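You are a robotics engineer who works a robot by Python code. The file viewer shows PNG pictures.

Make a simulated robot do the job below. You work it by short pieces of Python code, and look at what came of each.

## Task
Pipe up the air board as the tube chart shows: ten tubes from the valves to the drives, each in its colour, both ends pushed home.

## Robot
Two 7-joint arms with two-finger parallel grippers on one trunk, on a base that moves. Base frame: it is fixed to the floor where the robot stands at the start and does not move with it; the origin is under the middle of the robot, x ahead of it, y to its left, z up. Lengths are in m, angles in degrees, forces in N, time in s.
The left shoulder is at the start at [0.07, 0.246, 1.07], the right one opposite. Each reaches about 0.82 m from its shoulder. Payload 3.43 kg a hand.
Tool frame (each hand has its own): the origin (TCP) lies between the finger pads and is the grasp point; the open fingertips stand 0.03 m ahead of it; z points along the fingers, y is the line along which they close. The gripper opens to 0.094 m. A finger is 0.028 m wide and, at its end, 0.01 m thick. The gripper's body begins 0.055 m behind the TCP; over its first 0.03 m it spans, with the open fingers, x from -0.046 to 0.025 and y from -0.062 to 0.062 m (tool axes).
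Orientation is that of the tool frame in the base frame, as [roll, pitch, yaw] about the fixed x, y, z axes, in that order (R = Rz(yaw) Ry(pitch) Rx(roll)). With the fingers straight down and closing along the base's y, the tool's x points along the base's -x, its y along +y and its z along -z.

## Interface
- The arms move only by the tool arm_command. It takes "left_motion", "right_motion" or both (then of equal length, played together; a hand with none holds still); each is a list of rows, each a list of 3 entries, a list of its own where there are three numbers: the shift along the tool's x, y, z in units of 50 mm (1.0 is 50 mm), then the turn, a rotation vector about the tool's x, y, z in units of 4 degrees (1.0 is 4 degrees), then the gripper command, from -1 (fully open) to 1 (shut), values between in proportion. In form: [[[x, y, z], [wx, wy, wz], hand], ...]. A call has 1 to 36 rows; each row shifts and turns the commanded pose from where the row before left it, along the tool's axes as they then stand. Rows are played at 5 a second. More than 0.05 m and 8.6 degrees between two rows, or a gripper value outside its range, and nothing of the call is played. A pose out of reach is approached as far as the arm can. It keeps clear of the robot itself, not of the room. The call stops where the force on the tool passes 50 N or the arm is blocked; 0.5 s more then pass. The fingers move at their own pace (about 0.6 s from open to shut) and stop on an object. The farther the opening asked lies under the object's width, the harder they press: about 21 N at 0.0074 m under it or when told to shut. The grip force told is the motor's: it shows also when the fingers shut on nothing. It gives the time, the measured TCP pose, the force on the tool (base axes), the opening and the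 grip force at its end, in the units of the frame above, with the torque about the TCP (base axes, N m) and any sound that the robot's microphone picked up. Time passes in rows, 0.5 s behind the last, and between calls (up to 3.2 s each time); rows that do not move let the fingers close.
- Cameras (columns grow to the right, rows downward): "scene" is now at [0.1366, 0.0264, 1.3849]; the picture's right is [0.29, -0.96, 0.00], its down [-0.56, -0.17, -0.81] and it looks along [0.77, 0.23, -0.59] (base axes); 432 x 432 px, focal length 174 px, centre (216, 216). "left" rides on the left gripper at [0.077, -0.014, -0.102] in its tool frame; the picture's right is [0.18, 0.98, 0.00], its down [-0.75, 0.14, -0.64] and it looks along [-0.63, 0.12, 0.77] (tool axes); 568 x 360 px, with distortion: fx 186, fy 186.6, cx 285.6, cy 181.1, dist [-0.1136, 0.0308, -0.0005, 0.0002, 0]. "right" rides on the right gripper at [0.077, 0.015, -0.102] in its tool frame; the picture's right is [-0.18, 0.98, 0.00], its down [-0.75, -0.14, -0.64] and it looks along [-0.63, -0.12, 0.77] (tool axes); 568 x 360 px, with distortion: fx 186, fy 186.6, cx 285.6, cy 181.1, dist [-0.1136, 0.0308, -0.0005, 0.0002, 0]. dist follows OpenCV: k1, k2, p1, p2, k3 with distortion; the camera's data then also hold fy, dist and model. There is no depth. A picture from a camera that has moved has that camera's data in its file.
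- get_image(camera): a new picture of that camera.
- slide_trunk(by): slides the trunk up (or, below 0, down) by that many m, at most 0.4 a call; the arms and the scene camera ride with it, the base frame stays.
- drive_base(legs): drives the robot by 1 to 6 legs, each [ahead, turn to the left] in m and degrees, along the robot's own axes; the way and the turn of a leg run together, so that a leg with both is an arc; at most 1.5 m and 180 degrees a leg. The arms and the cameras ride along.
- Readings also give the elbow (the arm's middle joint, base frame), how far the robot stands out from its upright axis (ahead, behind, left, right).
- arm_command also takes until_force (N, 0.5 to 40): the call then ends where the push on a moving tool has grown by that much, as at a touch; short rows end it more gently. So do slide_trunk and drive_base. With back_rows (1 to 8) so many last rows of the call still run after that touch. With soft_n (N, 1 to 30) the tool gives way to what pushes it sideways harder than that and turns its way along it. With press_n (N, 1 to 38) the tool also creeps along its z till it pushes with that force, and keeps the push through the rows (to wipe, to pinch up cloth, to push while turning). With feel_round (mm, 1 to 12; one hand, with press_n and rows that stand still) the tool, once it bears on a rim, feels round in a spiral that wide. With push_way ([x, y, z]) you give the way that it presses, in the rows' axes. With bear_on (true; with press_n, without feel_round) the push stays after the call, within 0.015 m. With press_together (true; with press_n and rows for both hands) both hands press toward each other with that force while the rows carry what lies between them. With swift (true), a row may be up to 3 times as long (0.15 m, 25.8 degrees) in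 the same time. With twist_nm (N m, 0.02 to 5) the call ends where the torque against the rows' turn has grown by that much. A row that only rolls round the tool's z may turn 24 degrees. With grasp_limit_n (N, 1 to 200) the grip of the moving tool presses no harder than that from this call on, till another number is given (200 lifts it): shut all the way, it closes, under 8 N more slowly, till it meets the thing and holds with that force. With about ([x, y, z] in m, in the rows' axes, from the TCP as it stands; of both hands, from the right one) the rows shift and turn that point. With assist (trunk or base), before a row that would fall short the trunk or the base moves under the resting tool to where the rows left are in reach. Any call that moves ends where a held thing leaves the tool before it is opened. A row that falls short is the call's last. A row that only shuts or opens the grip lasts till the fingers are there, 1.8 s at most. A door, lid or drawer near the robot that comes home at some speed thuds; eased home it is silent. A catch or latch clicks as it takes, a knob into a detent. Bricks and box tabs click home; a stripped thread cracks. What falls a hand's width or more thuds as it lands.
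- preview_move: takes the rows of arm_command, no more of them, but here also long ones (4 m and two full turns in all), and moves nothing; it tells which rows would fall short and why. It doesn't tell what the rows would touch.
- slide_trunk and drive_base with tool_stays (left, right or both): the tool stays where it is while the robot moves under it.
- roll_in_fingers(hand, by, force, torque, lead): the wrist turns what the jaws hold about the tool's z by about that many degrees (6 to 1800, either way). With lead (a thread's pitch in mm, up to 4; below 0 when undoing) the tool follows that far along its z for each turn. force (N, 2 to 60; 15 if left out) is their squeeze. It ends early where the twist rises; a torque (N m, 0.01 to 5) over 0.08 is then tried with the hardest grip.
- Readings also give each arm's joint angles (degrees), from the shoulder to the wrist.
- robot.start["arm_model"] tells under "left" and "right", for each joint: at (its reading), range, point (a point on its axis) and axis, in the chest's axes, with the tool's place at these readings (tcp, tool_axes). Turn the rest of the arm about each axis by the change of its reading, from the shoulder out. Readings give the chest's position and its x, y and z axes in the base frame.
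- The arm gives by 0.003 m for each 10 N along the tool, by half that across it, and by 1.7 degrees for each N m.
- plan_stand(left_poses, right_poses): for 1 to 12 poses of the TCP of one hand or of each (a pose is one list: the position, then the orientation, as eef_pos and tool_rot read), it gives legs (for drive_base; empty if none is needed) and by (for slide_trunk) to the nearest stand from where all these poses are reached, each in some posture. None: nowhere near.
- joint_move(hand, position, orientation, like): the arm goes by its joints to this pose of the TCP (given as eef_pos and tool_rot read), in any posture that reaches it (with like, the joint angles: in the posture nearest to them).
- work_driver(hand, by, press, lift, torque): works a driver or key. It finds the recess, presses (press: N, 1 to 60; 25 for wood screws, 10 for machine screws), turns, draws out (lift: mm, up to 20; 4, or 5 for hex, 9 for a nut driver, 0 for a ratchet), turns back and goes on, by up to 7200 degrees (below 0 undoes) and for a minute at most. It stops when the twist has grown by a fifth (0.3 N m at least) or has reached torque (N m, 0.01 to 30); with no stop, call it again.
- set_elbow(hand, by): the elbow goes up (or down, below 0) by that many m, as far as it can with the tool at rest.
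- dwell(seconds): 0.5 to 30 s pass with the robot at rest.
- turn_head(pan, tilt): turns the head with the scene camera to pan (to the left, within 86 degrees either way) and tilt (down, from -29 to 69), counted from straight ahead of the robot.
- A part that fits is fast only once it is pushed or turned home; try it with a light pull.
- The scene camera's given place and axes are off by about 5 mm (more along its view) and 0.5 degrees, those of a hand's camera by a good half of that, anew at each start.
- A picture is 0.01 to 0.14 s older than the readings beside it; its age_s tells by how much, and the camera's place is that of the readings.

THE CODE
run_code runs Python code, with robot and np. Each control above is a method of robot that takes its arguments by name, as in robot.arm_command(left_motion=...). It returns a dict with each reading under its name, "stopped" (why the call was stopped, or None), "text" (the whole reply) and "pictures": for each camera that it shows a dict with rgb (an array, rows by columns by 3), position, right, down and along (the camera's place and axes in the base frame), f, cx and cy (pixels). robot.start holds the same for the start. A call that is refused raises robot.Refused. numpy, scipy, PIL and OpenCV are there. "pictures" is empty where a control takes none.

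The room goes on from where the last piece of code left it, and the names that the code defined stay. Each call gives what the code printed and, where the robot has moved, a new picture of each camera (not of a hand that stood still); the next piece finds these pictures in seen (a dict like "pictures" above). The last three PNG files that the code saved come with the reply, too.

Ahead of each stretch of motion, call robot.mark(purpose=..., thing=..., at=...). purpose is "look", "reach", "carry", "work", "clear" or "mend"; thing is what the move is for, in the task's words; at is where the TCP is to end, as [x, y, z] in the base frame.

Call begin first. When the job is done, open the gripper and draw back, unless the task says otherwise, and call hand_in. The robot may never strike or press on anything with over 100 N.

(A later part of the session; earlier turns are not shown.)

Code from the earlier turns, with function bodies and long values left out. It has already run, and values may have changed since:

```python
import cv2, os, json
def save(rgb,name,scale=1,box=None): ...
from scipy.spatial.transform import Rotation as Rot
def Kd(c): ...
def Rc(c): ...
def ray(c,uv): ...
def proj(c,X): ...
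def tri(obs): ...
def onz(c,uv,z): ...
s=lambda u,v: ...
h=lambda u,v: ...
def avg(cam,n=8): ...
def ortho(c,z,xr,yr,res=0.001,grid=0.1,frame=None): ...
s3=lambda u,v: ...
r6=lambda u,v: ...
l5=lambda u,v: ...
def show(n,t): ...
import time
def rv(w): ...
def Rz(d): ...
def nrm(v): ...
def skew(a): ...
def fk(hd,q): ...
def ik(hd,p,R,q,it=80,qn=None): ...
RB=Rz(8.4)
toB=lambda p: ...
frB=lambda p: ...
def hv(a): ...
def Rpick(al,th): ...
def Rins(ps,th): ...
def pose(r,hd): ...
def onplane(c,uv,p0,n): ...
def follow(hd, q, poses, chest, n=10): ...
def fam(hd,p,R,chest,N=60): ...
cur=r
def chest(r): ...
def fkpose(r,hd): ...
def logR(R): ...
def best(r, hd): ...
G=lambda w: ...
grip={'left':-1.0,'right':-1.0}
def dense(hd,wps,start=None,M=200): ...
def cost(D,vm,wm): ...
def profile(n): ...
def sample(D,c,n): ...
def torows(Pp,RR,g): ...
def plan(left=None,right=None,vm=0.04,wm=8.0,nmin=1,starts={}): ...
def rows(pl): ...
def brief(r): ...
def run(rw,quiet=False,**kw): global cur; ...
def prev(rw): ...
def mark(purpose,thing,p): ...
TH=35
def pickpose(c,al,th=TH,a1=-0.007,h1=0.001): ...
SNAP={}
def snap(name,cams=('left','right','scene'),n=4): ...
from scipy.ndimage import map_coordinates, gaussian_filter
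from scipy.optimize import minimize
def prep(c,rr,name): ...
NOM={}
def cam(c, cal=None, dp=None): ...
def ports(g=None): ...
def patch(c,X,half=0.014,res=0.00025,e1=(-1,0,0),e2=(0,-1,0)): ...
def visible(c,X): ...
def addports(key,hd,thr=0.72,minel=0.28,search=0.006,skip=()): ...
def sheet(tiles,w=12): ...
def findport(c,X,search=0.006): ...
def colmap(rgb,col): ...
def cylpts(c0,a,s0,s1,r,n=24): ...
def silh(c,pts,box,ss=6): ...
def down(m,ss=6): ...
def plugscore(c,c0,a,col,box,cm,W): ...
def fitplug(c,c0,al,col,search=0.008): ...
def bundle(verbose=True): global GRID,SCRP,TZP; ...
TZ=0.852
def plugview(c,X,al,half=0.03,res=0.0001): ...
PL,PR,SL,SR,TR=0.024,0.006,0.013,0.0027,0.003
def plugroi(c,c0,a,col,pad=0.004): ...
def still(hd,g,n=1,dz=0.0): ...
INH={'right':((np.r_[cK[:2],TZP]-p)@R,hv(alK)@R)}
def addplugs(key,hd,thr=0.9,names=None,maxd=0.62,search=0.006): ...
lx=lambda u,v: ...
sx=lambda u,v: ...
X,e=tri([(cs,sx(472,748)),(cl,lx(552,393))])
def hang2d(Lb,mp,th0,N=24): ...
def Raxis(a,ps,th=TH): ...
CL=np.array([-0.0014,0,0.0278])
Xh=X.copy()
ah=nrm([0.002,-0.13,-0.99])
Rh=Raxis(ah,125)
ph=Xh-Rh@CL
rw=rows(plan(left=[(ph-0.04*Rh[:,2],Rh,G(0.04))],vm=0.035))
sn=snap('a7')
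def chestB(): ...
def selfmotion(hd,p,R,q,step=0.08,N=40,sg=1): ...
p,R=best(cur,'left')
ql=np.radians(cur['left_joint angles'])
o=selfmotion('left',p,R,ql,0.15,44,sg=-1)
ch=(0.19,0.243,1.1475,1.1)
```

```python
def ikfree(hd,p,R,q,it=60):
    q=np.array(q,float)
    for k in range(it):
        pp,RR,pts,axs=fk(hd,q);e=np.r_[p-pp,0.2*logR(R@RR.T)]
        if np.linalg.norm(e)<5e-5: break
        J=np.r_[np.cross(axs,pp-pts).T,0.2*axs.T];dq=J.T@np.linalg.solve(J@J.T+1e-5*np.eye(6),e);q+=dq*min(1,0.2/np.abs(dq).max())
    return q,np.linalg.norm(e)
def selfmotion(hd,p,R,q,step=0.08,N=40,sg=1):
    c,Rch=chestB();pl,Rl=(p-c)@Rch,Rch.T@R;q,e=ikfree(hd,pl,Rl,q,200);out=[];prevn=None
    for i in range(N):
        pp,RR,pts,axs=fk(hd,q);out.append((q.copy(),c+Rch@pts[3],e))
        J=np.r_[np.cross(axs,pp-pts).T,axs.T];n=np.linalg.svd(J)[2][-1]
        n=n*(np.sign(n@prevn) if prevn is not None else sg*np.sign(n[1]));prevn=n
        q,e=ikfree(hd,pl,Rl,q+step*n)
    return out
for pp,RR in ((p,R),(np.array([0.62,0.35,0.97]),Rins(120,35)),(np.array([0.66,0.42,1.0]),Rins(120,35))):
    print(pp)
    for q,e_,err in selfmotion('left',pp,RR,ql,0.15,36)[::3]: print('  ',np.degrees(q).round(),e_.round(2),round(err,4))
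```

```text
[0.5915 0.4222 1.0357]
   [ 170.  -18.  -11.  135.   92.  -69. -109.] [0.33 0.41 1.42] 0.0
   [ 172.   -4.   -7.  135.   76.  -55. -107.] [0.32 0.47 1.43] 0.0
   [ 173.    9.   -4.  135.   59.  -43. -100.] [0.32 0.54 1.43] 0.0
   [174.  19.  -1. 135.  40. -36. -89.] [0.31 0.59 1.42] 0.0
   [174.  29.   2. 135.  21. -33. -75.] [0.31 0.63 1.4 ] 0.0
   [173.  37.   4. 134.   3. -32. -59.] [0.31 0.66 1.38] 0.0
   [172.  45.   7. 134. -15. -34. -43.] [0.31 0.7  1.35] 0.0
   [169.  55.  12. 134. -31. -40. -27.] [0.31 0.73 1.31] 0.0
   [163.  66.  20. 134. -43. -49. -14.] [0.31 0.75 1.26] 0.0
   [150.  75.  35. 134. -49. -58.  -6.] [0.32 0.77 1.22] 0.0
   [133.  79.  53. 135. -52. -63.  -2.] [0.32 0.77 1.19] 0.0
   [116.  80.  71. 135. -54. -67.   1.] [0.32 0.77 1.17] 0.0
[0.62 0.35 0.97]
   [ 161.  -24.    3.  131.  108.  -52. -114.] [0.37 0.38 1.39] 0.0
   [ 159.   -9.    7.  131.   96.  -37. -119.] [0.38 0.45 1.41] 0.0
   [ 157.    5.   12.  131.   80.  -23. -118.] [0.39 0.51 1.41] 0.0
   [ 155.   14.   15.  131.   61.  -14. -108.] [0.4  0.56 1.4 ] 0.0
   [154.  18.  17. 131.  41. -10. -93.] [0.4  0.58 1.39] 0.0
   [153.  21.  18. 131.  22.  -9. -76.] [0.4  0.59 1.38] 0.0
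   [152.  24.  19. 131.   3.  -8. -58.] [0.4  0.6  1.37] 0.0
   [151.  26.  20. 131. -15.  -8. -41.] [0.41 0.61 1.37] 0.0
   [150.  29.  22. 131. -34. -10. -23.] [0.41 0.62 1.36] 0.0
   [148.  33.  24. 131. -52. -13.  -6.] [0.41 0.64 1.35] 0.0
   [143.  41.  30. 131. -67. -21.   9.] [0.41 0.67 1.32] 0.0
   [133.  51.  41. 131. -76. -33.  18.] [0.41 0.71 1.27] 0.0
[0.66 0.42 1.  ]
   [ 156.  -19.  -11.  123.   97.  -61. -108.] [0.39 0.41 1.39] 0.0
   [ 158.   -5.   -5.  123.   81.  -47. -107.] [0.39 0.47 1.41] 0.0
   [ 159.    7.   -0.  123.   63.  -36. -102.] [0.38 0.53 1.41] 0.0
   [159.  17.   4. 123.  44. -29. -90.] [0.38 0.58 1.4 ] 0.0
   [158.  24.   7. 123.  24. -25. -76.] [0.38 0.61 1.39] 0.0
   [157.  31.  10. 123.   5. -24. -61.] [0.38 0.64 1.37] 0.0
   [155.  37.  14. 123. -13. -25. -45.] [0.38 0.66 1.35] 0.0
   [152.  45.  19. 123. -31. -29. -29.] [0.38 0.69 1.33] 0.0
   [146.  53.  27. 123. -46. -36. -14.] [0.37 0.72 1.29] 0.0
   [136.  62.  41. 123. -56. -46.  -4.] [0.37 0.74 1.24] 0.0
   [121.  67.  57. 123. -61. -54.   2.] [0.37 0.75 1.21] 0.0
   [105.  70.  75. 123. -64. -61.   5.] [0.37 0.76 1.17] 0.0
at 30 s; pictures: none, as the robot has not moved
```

```python
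c,Rch=chestB()
def jpath(hd,q0,q1,n=10):
    for s_ in np.linspace(0,1,n+1):
        pp,RR,pts,_=fk(hd,q0+(q1-q0)*s_);pp=c+Rch@pp;RR=Rch@RR
        print('   tcp',pp.round(3),'z',RR[:,2].round(2),'cam',(pp+RR@NOM[hd][0]).round(2),'wrist',(c+Rch@pts[5]).round(2),'elb',(c+Rch@pts[3]).round(2))
ppre=ph-0.04*Rh[:,2]+np.array([-0.02,0.03,0.0])
q1,e=ik('left',(ppre-c)@Rch,Rch.T@Rh,np.radians([105,35,68,130,-105,-50,65]));print(np.degrees(q1).round(),e)
jpath('left',ql,q1)
p2=np.array([0.60,0.36,1.02])
q2,e=ik('left',(p2-c)@Rch,Rch.T@Rins(120,35),np.radians([140,60,40,134,-60,-45,5]));print(np.degrees(q2).round(),e)
jpath('left',ql,q2)
```

```text
[ 107.   38.   71.  139. -107.  -53.   76.] 4.371411502821365e-05
   tcp [0.591 0.422 1.036] z [ 0.22 -0.55 -0.81] cam [0.53 0.53 1.07] wrist [0.55 0.53 1.19] elb [0.33 0.41 1.42]
   tcp [0.518 0.4   0.981] z [-0.17 -0.5  -0.85] cam [0.49 0.51 1.04] wrist [0.55 0.5  1.14] elb [0.36 0.43 1.41]
   tcp [0.452 0.395 0.951] z [-0.48 -0.35 -0.8 ] cam [0.46 0.5  1.03] wrist [0.54 0.46 1.1 ] elb [0.39 0.46 1.4 ]
   tcp [0.406 0.4   0.935] z [-0.65 -0.15 -0.75] cam [0.44 0.48 1.03] wrist [0.53 0.43 1.08] elb [0.42 0.48 1.39]
   tcp [0.384 0.404 0.922] z [-0.68  0.04 -0.73] cam [0.43 0.47 1.02] wrist [0.51 0.4  1.06] elb [0.44 0.51 1.37]
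   tcp [0.382 0.399 0.908] z [-0.6   0.15 -0.78] cam [0.43 0.45 1.02] wrist [0.5  0.37 1.06] elb [0.46 0.53 1.35]
   tcp [0.396 0.377 0.896] z [-0.46  0.16 -0.88] cam [0.42 0.43 1.01] wrist [0.48 0.35 1.06] elb [0.48 0.56 1.32]
   tcp [0.422 0.341 0.891] z [-0.27  0.05 -0.96] cam [0.42 0.41 1.  ] wrist [0.47 0.33 1.07] elb [0.49 0.58 1.3 ]
   tcp [0.455 0.295 0.903] z [-0.08 -0.15 -0.99] cam [0.43 0.38 1.  ] wrist [0.47 0.32 1.09] elb [0.49 0.61 1.27]
   tcp [0.495 0.251 0.935] z [ 0.13 -0.37 -0.92] cam [0.44 0.35 1.  ] wrist [0.47 0.32 1.11] elb [0.49 0.63 1.24]
   tcp [0.538 0.22  0.986] z [ 0.33 -0.57 -0.75] cam [0.46 0.32 1.01] wrist [0.47 0.33 1.13] elb [0.49 0.65 1.21]
[143.  56.  40. 135. -64. -41.  15.] 5.28452932246464e-05
   tcp [0.591 0.422 1.036] z [ 0.22 -0.55 -0.81] cam [0.53 0.53 1.07] wrist [0.55 0.53 1.19] elb [0.33 0.41 1.42]
   tcp [0.549 0.408 1.007] z [-0.01 -0.55 -0.83] cam [0.51 0.52 1.06] wrist [0.55 0.51 1.17] elb [0.35 0.44 1.42]
   tcp [0.513 0.399 0.988] z [-0.21 -0.51 -0.83] cam [0.49 0.51 1.05] wrist [0.55 0.5  1.15] elb [0.36 0.48 1.42]
   tcp [0.487 0.396 0.976] z [-0.34 -0.45 -0.83] cam [0.48 0.5  1.05] wrist [0.55 0.48 1.13] elb [0.37 0.51 1.42]
   tcp [0.472 0.394 0.969] z [-0.41 -0.37 -0.83] cam [0.47 0.5  1.04] wrist [0.55 0.47 1.13] elb [0.38 0.55 1.41]
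   tcp [0.47  0.392 0.963] z [-0.41 -0.32 -0.86] cam [0.47 0.49 1.04] wrist [0.55 0.45 1.13] elb [0.39 0.58 1.39]
   tcp [0.48  0.387 0.96 ] z [-0.35 -0.29 -0.89] cam [0.48 0.49 1.04] wrist [0.55 0.44 1.13] elb [0.39 0.61 1.37]
   tcp [0.501 0.379 0.962] z [-0.23 -0.31 -0.92] cam [0.49 0.48 1.04] wrist [0.54 0.44 1.14] elb [0.39 0.65 1.35]
   tcp [0.529 0.37  0.972] z [-0.08 -0.36 -0.93] cam [0.5  0.47 1.05] wrist [0.54 0.44 1.15] elb [0.39 0.67 1.33]
   tcp [0.563 0.362 0.991] z [ 0.1  -0.43 -0.9 ] cam [0.51 0.46 1.05] wrist [0.55 0.44 1.16] elb [0.39 0.7  1.31]
   tcp [0.6  0.36 1.02] z [ 0.29 -0.5  -0.82] cam [0.53 0.46 1.06] wrist [0.55 0.45 1.18] elb [0.37 0.72 1.28]
at 30 s; pictures: none, as the robot has not moved
```

```python
p2=np.array([0.59,0.34,1.03]);R2_=Rins(120,38)
q2,e=ik('left',(p2-c)@Rch,Rch.T@R2_,np.radians([135,60,48,136,-70,-45,22]));print(np.degrees(q2).round(),e)
jpath('left',ql,q2,6)
def eul(R): return [float(x) for x in Rot.from_matrix(RB@R).as_euler('xyz',degrees=True)]
mark("reach","black tube's free end",ph)
cur=robot.joint_move(hand='left',position=[float(x) for x in frB(p2)],orientation=eul(R2_),like=[float(x) for x in np.degrees(q2)]);brief(cur)
grip['left']=G(cur['left_gripper_width'])
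rw=rows(plan(left=[(ph-0.04*Rh[:,2],Rh,G(0.04))],vm=0.035));r=prev(rw)
```

```text
[136.  59.  50. 138. -70. -44.  23.] 7.913417999984715e-06
   tcp [0.591 0.422 1.036] z [ 0.22 -0.55 -0.81] cam [0.53 0.53 1.07] wrist [0.55 0.53 1.19] elb [0.33 0.41 1.42]
   tcp [0.512 0.395 0.987] z [-0.2  -0.53 -0.82] cam [0.49 0.51 1.05] wrist [0.55 0.5  1.14] elb [0.36 0.47 1.42]
   tcp [0.46  0.385 0.967] z [-0.45 -0.4  -0.8 ] cam [0.46 0.49 1.04] wrist [0.54 0.46 1.12] elb [0.39 0.53 1.41]
   tcp [0.447 0.379 0.958] z [-0.48 -0.28 -0.83] cam [0.46 0.48 1.04] wrist [0.54 0.43 1.12] elb [0.4  0.59 1.38]
   tcp [0.471 0.364 0.957] z [-0.32 -0.28 -0.9 ] cam [0.47 0.46 1.04] wrist [0.53 0.42 1.13] elb [0.41 0.64 1.35]
   tcp [0.523 0.344 0.979] z [-0.04 -0.4  -0.92] cam [0.49 0.45 1.05] wrist [0.53 0.42 1.15] elb [0.4  0.69 1.3 ]
   tcp [0.59 0.34 1.03] z [ 0.31 -0.53 -0.79] cam [0.52 0.44 1.06] wrist [0.53 0.44 1.18] elb [0.38 0.73 1.26]
stopped: None | t 34.0
  left [0.5896 0.3396 1.0297] z [ 0.31 -0.53 -0.79] F [-0.1  0.3  0.5] w 0.0475 0.1 q [140  57  46 138 -69 -41  22] elb [0.38 0.72 1.27]
  right [0.5796 0.2687 1.2683] z [-0.    0.79 -0.61] F [-0.2 -0.3 -0.8] w 0.0114 21.1 q [129  43  87 109 128  63 -42] elb [ 0.45 -0.18  1.29]
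7 rows; every row is in reach
at 34 s; pictures: scene, left
```

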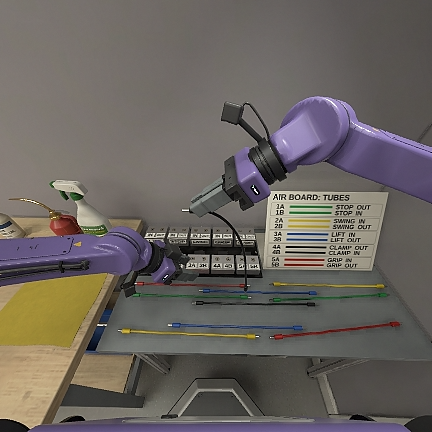

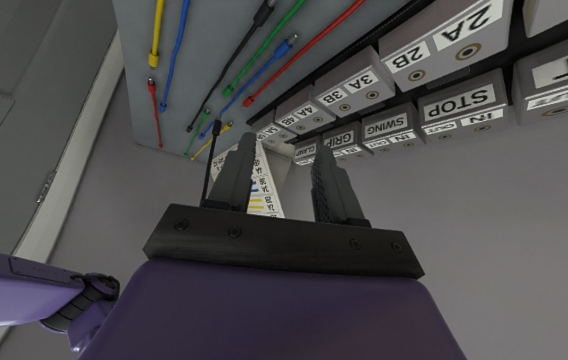

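```python
sn=snap('a8',('left',))
def go(rw,**kw):
    n=len(next(iter(rw.values())))
    r=robot.preview_move(**{a:b[:36] for a,b in rw.items()})
    if 'every row is in reach' not in r['text']: raise RuntimeError(r['text'])
    return run(rw,**kw)
r=go(rw)
sn=snap('a9')
save(sn['scene']['rgb'],'s.png',5,(140,160,340,340));save(sn['left']['rgb'],'l.png',6,(210,50,380,220))
```

```text
stopped: None | t 35.8
  left [0.5586 0.19   0.9858] z [ 0.33 -0.57 -0.75] F [-0.2 -0.5  0.4] w 0.0407 0.1 q [ 124   25   59  132 -111  -37   84] elb [0.49 0.59 1.29]
  right [0.5797 0.2686 1.2684] z [-0.    0.79 -0.61] F [-0.4  0.2 -0.9] w 0.0114 20.6 q [129  43  87 109 128  63 -42] elb [ 0.45 -0.18  1.29]
  >> left joints allow a turn about the tool's z of: [310.0, -100.0]
at 36 s; pictures: scene, left, s.png, l.png
```

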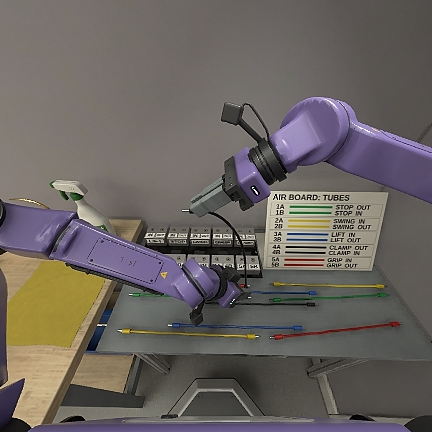

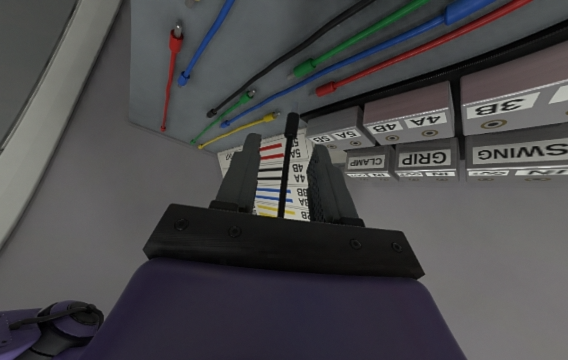

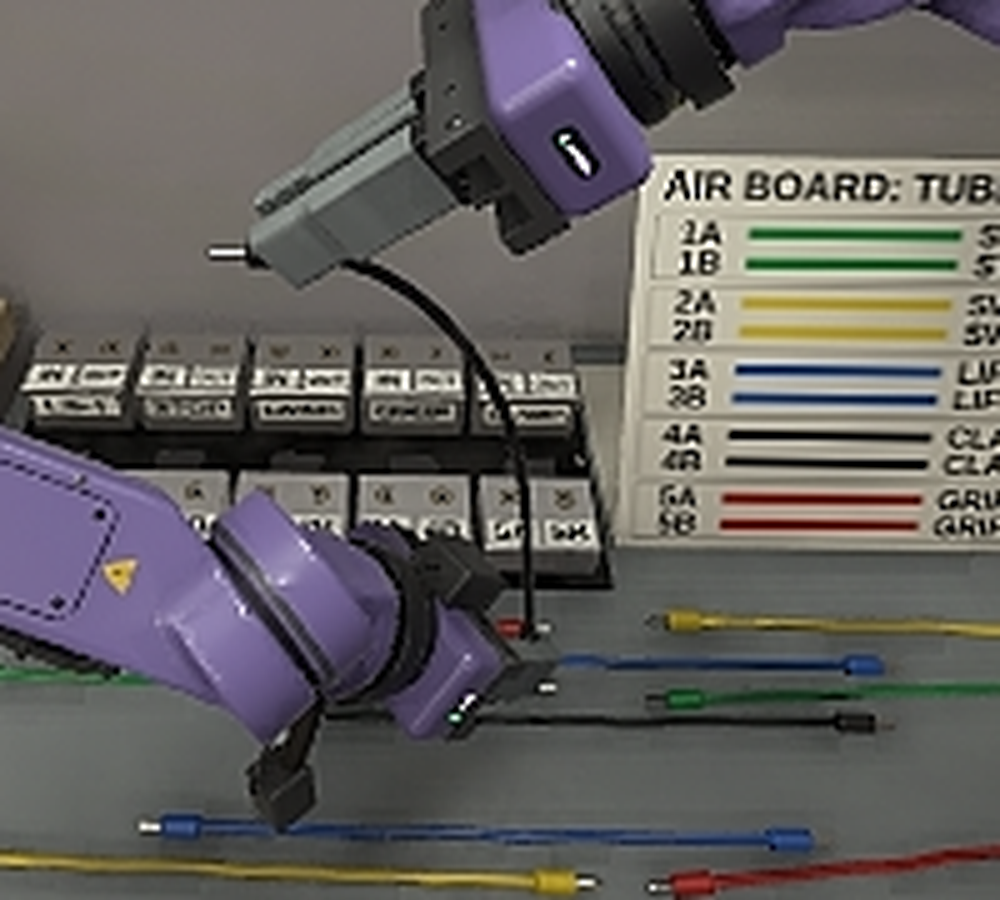

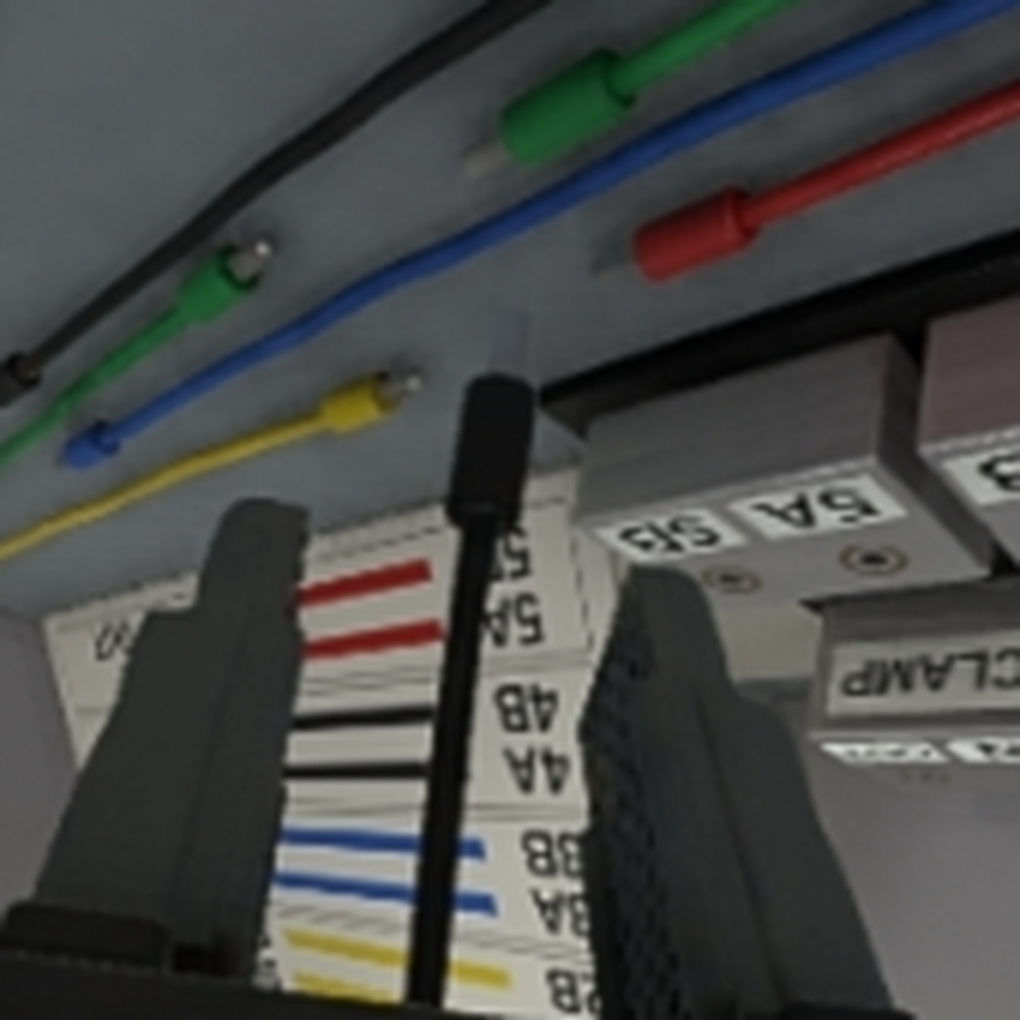

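```python
def cmap2(rgb,col):
    if col=='K':
        s_=rgb.astype(np.float32).mean(-1);return -np.minimum(s_,80)
    m=colmap(rgb,col);return np.maximum(m,0)
def perp(a):
    e1=nrm(np.cross(a,[0.3,0.9,0.1]));return e1,np.cross(a,e1)
def roi3(c,c0,a,col,tl,pad=0.004):
    p1=cylpts(c0,a,-PL/2-0.004,PL/2+0.005,PR+pad);p2=cylpts(c0,a,-PL/2-tl,0,TR+pad);uv=proj(c,np.r_[p1,p2]);h_,w_=c['rgb'].shape[:2]
    box=np.r_[np.maximum(np.floor(uv.min(0))-3,0),np.minimum(np.ceil(uv.max(0))+4,[w_,h_])].astype(int)
    W=down(np.maximum(silh(c,p1,box),silh(c,p2,box)))>0.3
    if c.get('mask') is not None: W&=c['mask'][box[1]:box[3],box[0]:box[2]]
    return box,cmap2(c['rgb'][box[1]:box[3],box[0]:box[2]],col),W
def score3(c,c0,a,tl,box,cm,W):
    m=down(np.maximum(silh(c,cylpts(c0,a,-PL/2,PL/2,PR),box),silh(c,cylpts(c0,a,-PL/2-tl-0.015,0,TR),box)))
    m=gaussian_filter(m,0.6)[W];y=cm[W];m=m-m.mean();y=y-y.mean()
    return (m@y)/(np.linalg.norm(m)*np.linalg.norm(y)+1e-9)
def fit3(cams,c0,a,col,tl=0.04,wts=None,aprior=None,its=3):
    c0=np.array(c0,float);a=nrm(a);wts=wts or [1]*len(cams)
    for it in range(its):
        rois=[roi3(c,c0,a,col,tl,0.006 if it==0 else 0.004) for c in cams];e1,e2=perp(a)
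        def f(x):
            aa=nrm(a+0.03*(x[3]*e1+x[4]*e2));v=-sum(w*score3(c,c0+x[:3]/1e3,aa,tl,*ro) for c,ro,w in zip(cams,rois,wts))
            if aprior is not None: v+=0.01*(np.linalg.norm(aa-aprior[0])/np.radians(aprior[1]))**2
            return v
        o=minimize(f,np.zeros(5),method='Nelder-Mead',options=dict(initial_simplex=np.r_[np.zeros((1,5)),np.eye(5)*(2 if it==0 else 1)],xatol=0.03,fatol=1e-5,maxfev=600))
        c0=c0+o.x[:3]/1e3;a=nrm(a+0.03*(o.x[3]*e1+o.x[4]*e2))
    return c0,a,[round(float(score3(c,c0,a,tl,*roi3(c,c0,a,col,tl))),2) for c in cams]
def overlay(c,c0,a,size=400,span=0.09,extra=(),ctr=None):
    uv=proj(c,c0 if ctr is None else ctr);hw=span/2/np.linalg.norm(c0-c['position'])*c['f'];k=size/(2*hw)
    M=np.array([[k,0,size/2-k*uv[0]],[0,k,size/2-k*uv[1]]]);im=cv2.warpAffine(np.ascontiguousarray(c['rgb']),M,(size,size),flags=cv2.INTER_CUBIC)
    gain=min(2.2,125/max(im.mean(),1));im=np.clip(im.astype(np.float32)*max(gain,1),0,255).astype(np.uint8)
    T_=lambda X:np.round((np.atleast_2d(proj(c,X))-uv)*k+size/2).astype(np.int32)
    for s0,s1,r_ in ((-PL/2,PL/2,PR),(PL/2,PL/2+SL,SR),(-PL/2-0.03,-PL/2,TR)):
        cv2.polylines(im,[cv2.convexHull(T_(cylpts(c0,a,s0,s1,r_)))],True,(255,0,255),1)
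    for pts in extra: cv2.polylines(im,[T_(pts)],True,(0,255,255),1)
    return im
cams=[cam(SNAP[k][n]) for k,n in (('a9','left'),('a8','left'),('a7','left'),('a6','scene'),('a7','scene'))]
t0=time.time();Xf,af,sc=fit3(cams,Xh,ah,'K',wts=[3,1,1,1,1]);print(Xf,af,sc,Xf-Xh,time.time()-t0)
save(sheet([overlay(c,Xf,af) for c in cams],3),'p.png')
```

```text
[0.5827 0.1551 0.9283] [ 0.0283 -0.1112 -0.9934] [0.73, 0.71, 0.68, -0.03, 0.68] [ 0.0014  0.0043 -0.0075] 1.292572259902954
at 36 s; pictures: p.png
```

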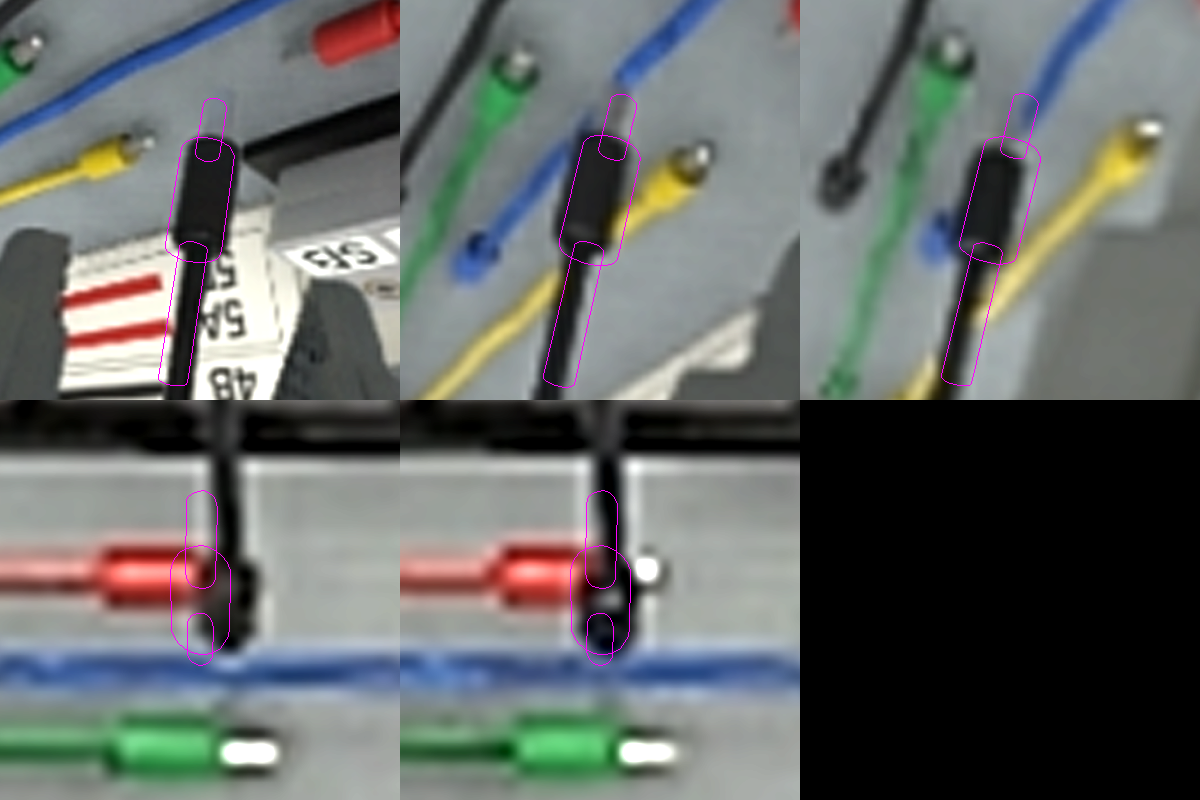

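```python
sn=snap('a10',('left','scene'))
cams=[cam(sn['left']),cam(sn['scene'])]
print(np.abs(sn['left']['rgb'][100:170,270:310].astype(float)-SNAP['a9']['left']['rgb'][100:170,270:310]).max())
Xf1,af1,sc=fit3(cams[:1],Xf,af,'K',aprior=(ah,2));print('left only',Xf1,af1,sc)
Xf,af,sc=fit3(cams,Xf1,af1,'K',tl=0.07,wts=[3,1],aprior=(ah,3));print(Xf,af,sc)
save(sheet([overlay(c,Xf,af,600,0.12) for c in cams],2),'p.png')
```

```text
5.0
left only [0.5915 0.1464 0.9206] [ 0.0221 -0.1087 -0.9938] [0.92]
[0.5839 0.1559 0.9276] [ 0.0171 -0.1148 -0.9932] [0.89, 0.42]
at 36 s; pictures: p.png
```

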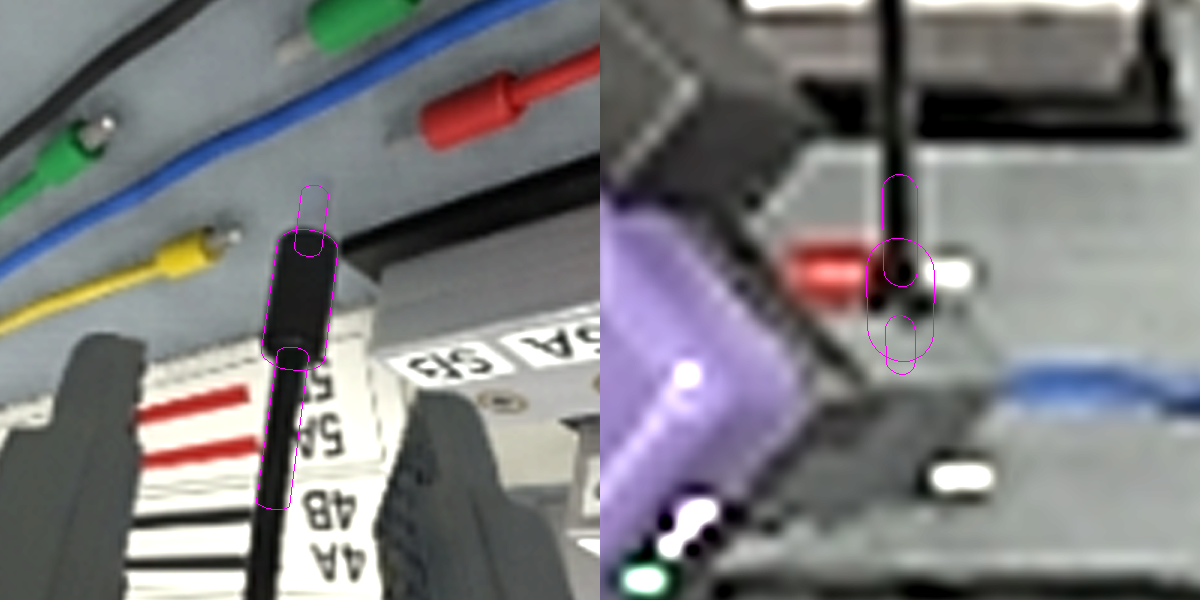

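```python
Rh=Raxis(af,125);ph=Xf-Rh@CL
mark("reach","black tube's free end",ph)
r=go(rows(plan(left=[(ph,Rh,G(0.026))],vm=0.02)))
sn=snap('a11',('left','scene'))
cams=[cam(sn['left']),cam(sn['scene'])]
def finger(c,y): return c['tcp']+np.array([[0.014,y,-0.02],[0.014,y,0.03],[-0.014,y,0.03],[-0.014,y,-0.02]])@c['Rt'].T
w=cur['left_gripper_width']/2
save(sheet([overlay(c,Xf,af,600,0.12,[finger(cams[0],w),finger(cams[0],-w)]) for c in cams],2),'p.png')
```

```text
stopped: None | t 37.3
  left [0.5745 0.1726 0.9487] z [ 0.35 -0.56 -0.75] F [-0.5  1.   0.2] w 0.0263 0.0 q [ 116   20   59  127 -118  -39   88] elb [0.51 0.57 1.26]
  right [0.5798 0.2685 1.2686] z [-0.    0.79 -0.61] F [ 0.4 -0.1 -1.2] w 0.0114 20.9 q [129  44  87 109 128  63 -42] elb [ 0.45 -0.18  1.29]
  >> left joints allow a turn about the tool's z of: [320.0, -100.0]
at 37 s; pictures: scene, left, p.png
```

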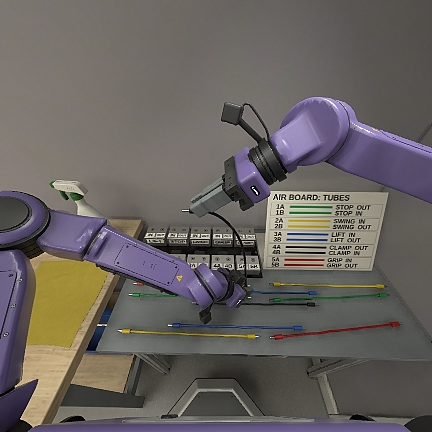

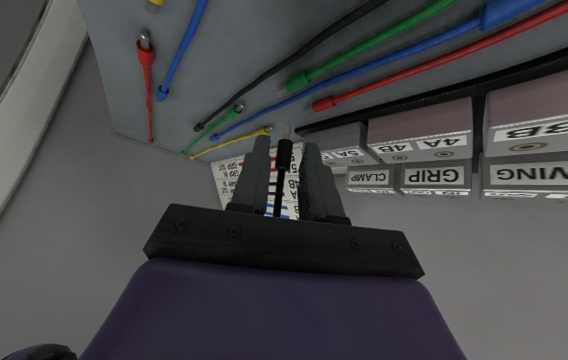

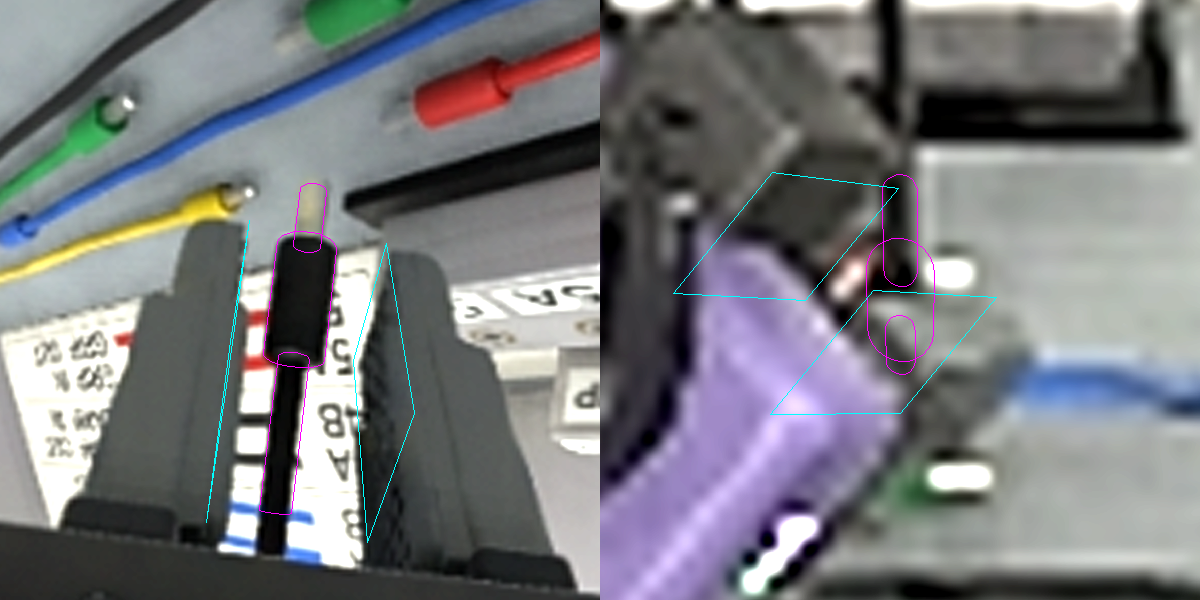

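```python
X2,a2,sc=fit3([cam(SNAP['a10']['left']),cam(SNAP['a11']['left'])],Xf,af,'K',tl=0.04,aprior=(af,2));print('two left views',X2-Xf,a2,sc)
p,R=best(cur,'left');INH['left']=((Xf-p)@R*[1,0,1],nrm(af@R*[1,0,1]));print(INH['left'],(X2-p)@R)
r=run(still('left',1.0,1))
sn=snap('a12',('left',))
def held(hd,c=None):
    p,R=best(cur,hd) if c is None else (c['tcp'],c['Rt']);return p+R@INH[hd][0],R@INH[hd][1]
c=cam(sn['left']);save(overlay(c,*held('left'),600,0.09),'p.png')
```

```text
two left views [ 0.0001 -0.0001  0.0002] [ 0.0202 -0.1051 -0.9943] [0.89, 0.91]
(array([-0.0005, -0.    ,  0.0285]), array([ 0.5762, -0.    ,  0.8173])) [-0.0007 -0.0008  0.0284]
stopped: None | t 38.0
  left [0.5747 0.1728 0.9485] z [ 0.35 -0.56 -0.75] F [0.3 0.5 0. ] w 0.011 21.4 q [ 116   20   59  127 -118  -39   88] elb [0.51 0.57 1.26]
  right [0.5799 0.2684 1.2686] z [-0.    0.79 -0.61] F [-0.4  0.1  0.3] w 0.0114 21.3 q [129  44  87 109 128  63 -42] elb [ 0.45 -0.18  1.29]
  >> left joints allow a turn about the tool's z of: [320.0, -100.0]
at 38 s; pictures: scene, left, p.png
```

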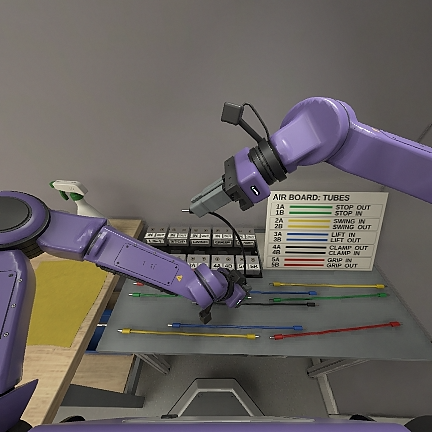

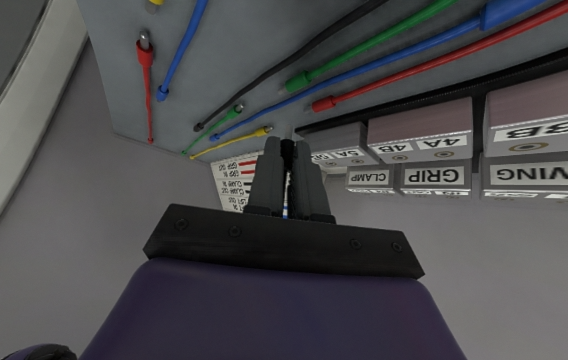

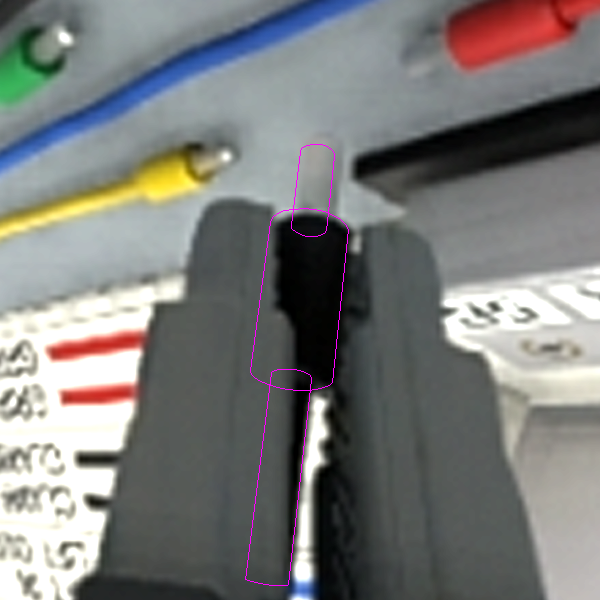

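```python
cS2,cR2,cL1,cL8,cR5,cR6=cam(SNAP['s2']['scene']),cam(SNAP['s2']['right']),cam(SNAP['a1']['left']),cam(SNAP['a8']['left']),cam(SNAP['a5']['right']),cam(SNAP['a6']['right'])
save(cR2['rgb'],'r.png',5,(70,130,270,280));save(cR5['rgb'],'p.png',4,(330,0,568,330));save(cL8['rgb'],'l.png',7,(200,110,350,230))
s5=lambda u,v:(u/5+120-.5,v/5+175-.5)
print('chart bottom',onz(cS2,s5(716,470),TZ),onz(cS2,s5(1268,476),TZ))
```

```text
chart bottom [0.6931 0.0693 0.852 ] [ 0.6941 -0.3542  0.852 ]
at 38 s; pictures: r.png, p.png, l.png
```

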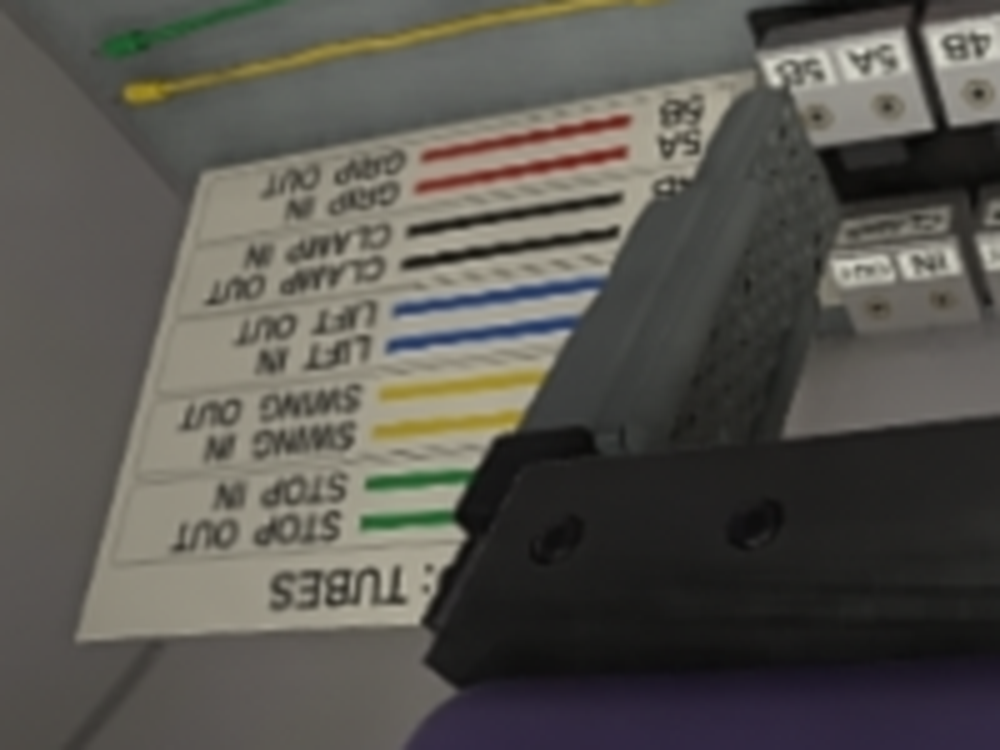

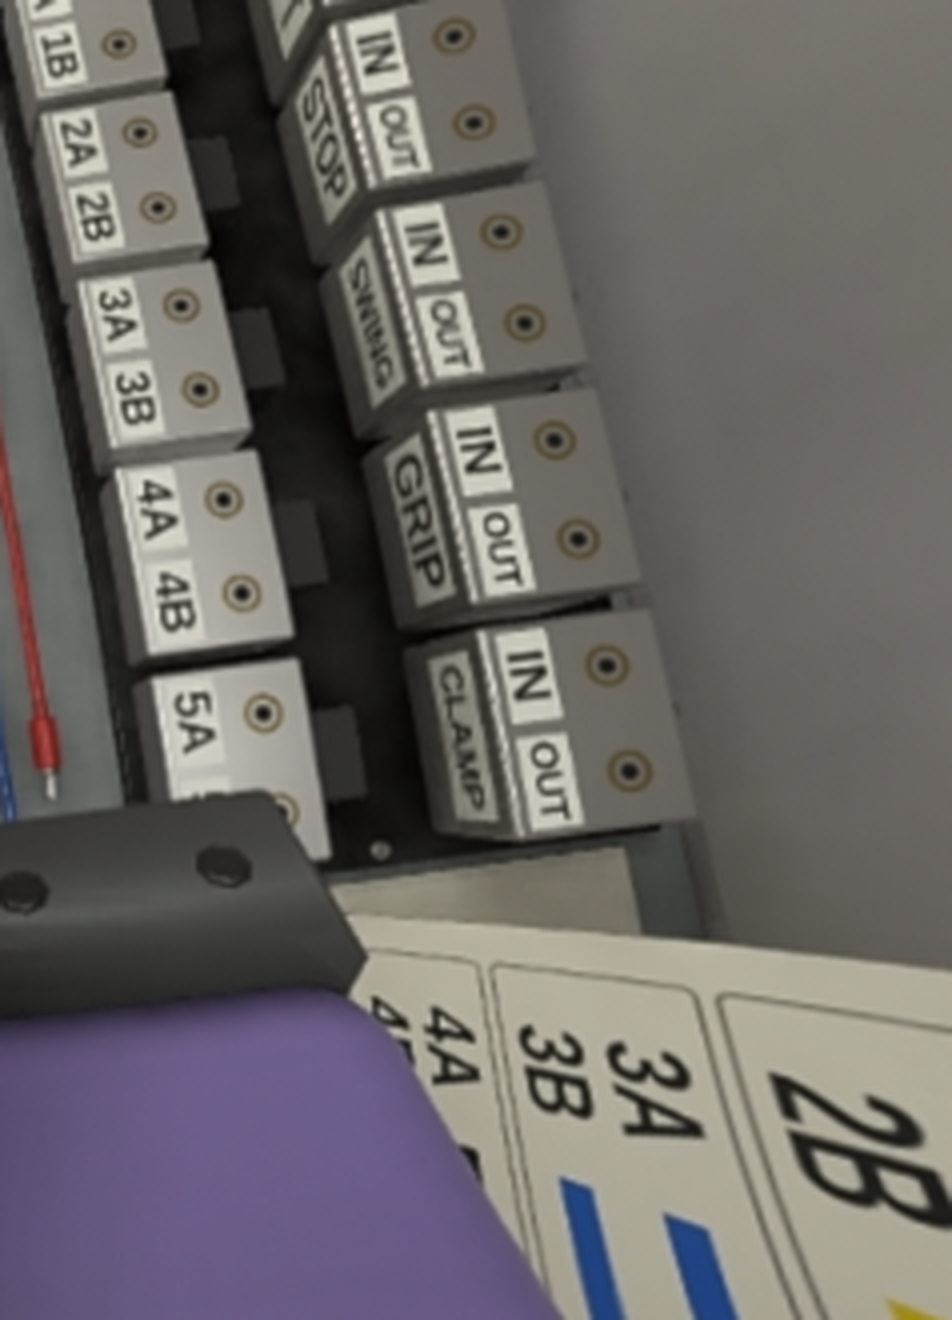

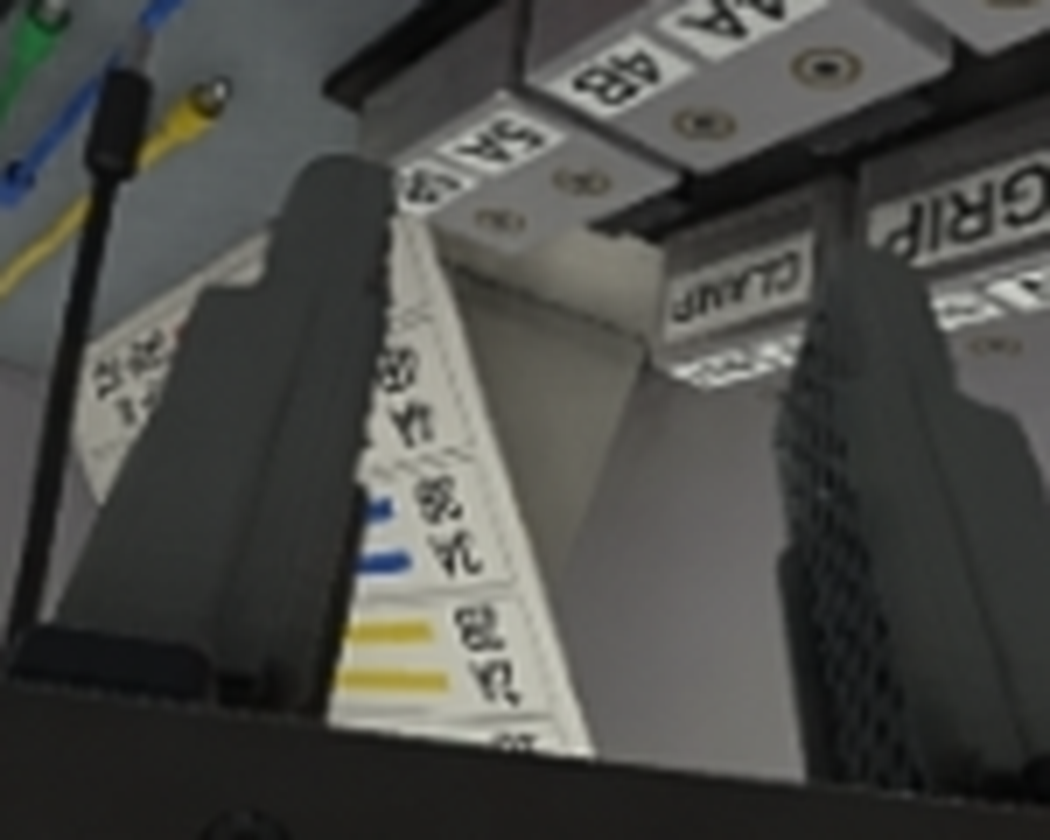

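```python
r5=lambda u,v:(u/5+70-.5,v/5+130-.5);r4=lambda u,v:(u/4+330-.5,v/4-.5)
TRc,e=tri([(cS2,s5(1346,86)),(cR2,r5(75,641))]);print('chart top right',TRc,e)
print('chart top left',onz(cS2,s5(746,78),TRc[2]))
print('foot',onz(cR5,r4(626,848),TZ+0.002),onz(cR5,r4(335,888),TZ+0.002),'table back',onz(cR5,r4(700,930),TZ),'wall?',onz(cR5,r4(722,930),TZ))
nC=nrm(np.cross([0,1,0],TRc-np.array([0.694,-0.354,TZ])))
print('edge',[onplane(cR5,r4(*uv),TRc,nC) for uv in ((360,915),(640,935),(940,968))])
print('table back corner',onz(cL1,h(1355,190),TZ),'bench back',onz(cR6,(400,79),0.9),onz(cR6,(400,90),0.87))
print('drive block',[onz(cR5,r4(*uv),0.91) for uv in ((648,610),(697,818),(478,630),(525,838))])
print('valve block',[onz(cR5,r4(*uv),0.89) for uv in ((253,450),(295,637),(112,465),(143,657))])
save(cR6['rgb'],'r.png',5,(190,0,440,180))
```

```text
chart top right [ 0.8364 -0.3418  1.1157] [array([-0. , -0.3]), array([ 0. , -0.4])]
chart top left [0.8383 0.0691 1.1157]
foot [0.8823 0.0696 0.854 ] [0.7465 0.0698 0.854 ] table back [0.907  0.0291 0.852 ] wall? [0.9155 0.0283 0.852 ]
edge [array([0.7256, 0.0694, 0.9106]), array([0.7653, 0.0706, 0.984 ]), array([0.7855, 0.0708, 1.0213])]
table back corner [0.9168 0.5828 0.852 ] bench back [0.9097 0.6082 0.9   ] [0.9176 0.5908 0.87  ]
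drive block [array([0.8601, 0.1716, 0.91  ]), array([0.8598, 0.089 , 0.91  ]), array([0.7928, 0.1732, 0.91  ]), array([0.7952, 0.0898, 0.91  ])]
valve block [array([0.7282, 0.2677, 0.89  ]), array([0.7294, 0.1832, 0.89  ]), array([0.6658, 0.2702, 0.89  ]), array([0.6638, 0.1838, 0.89  ])]
at 38 s; pictures: r.png
```

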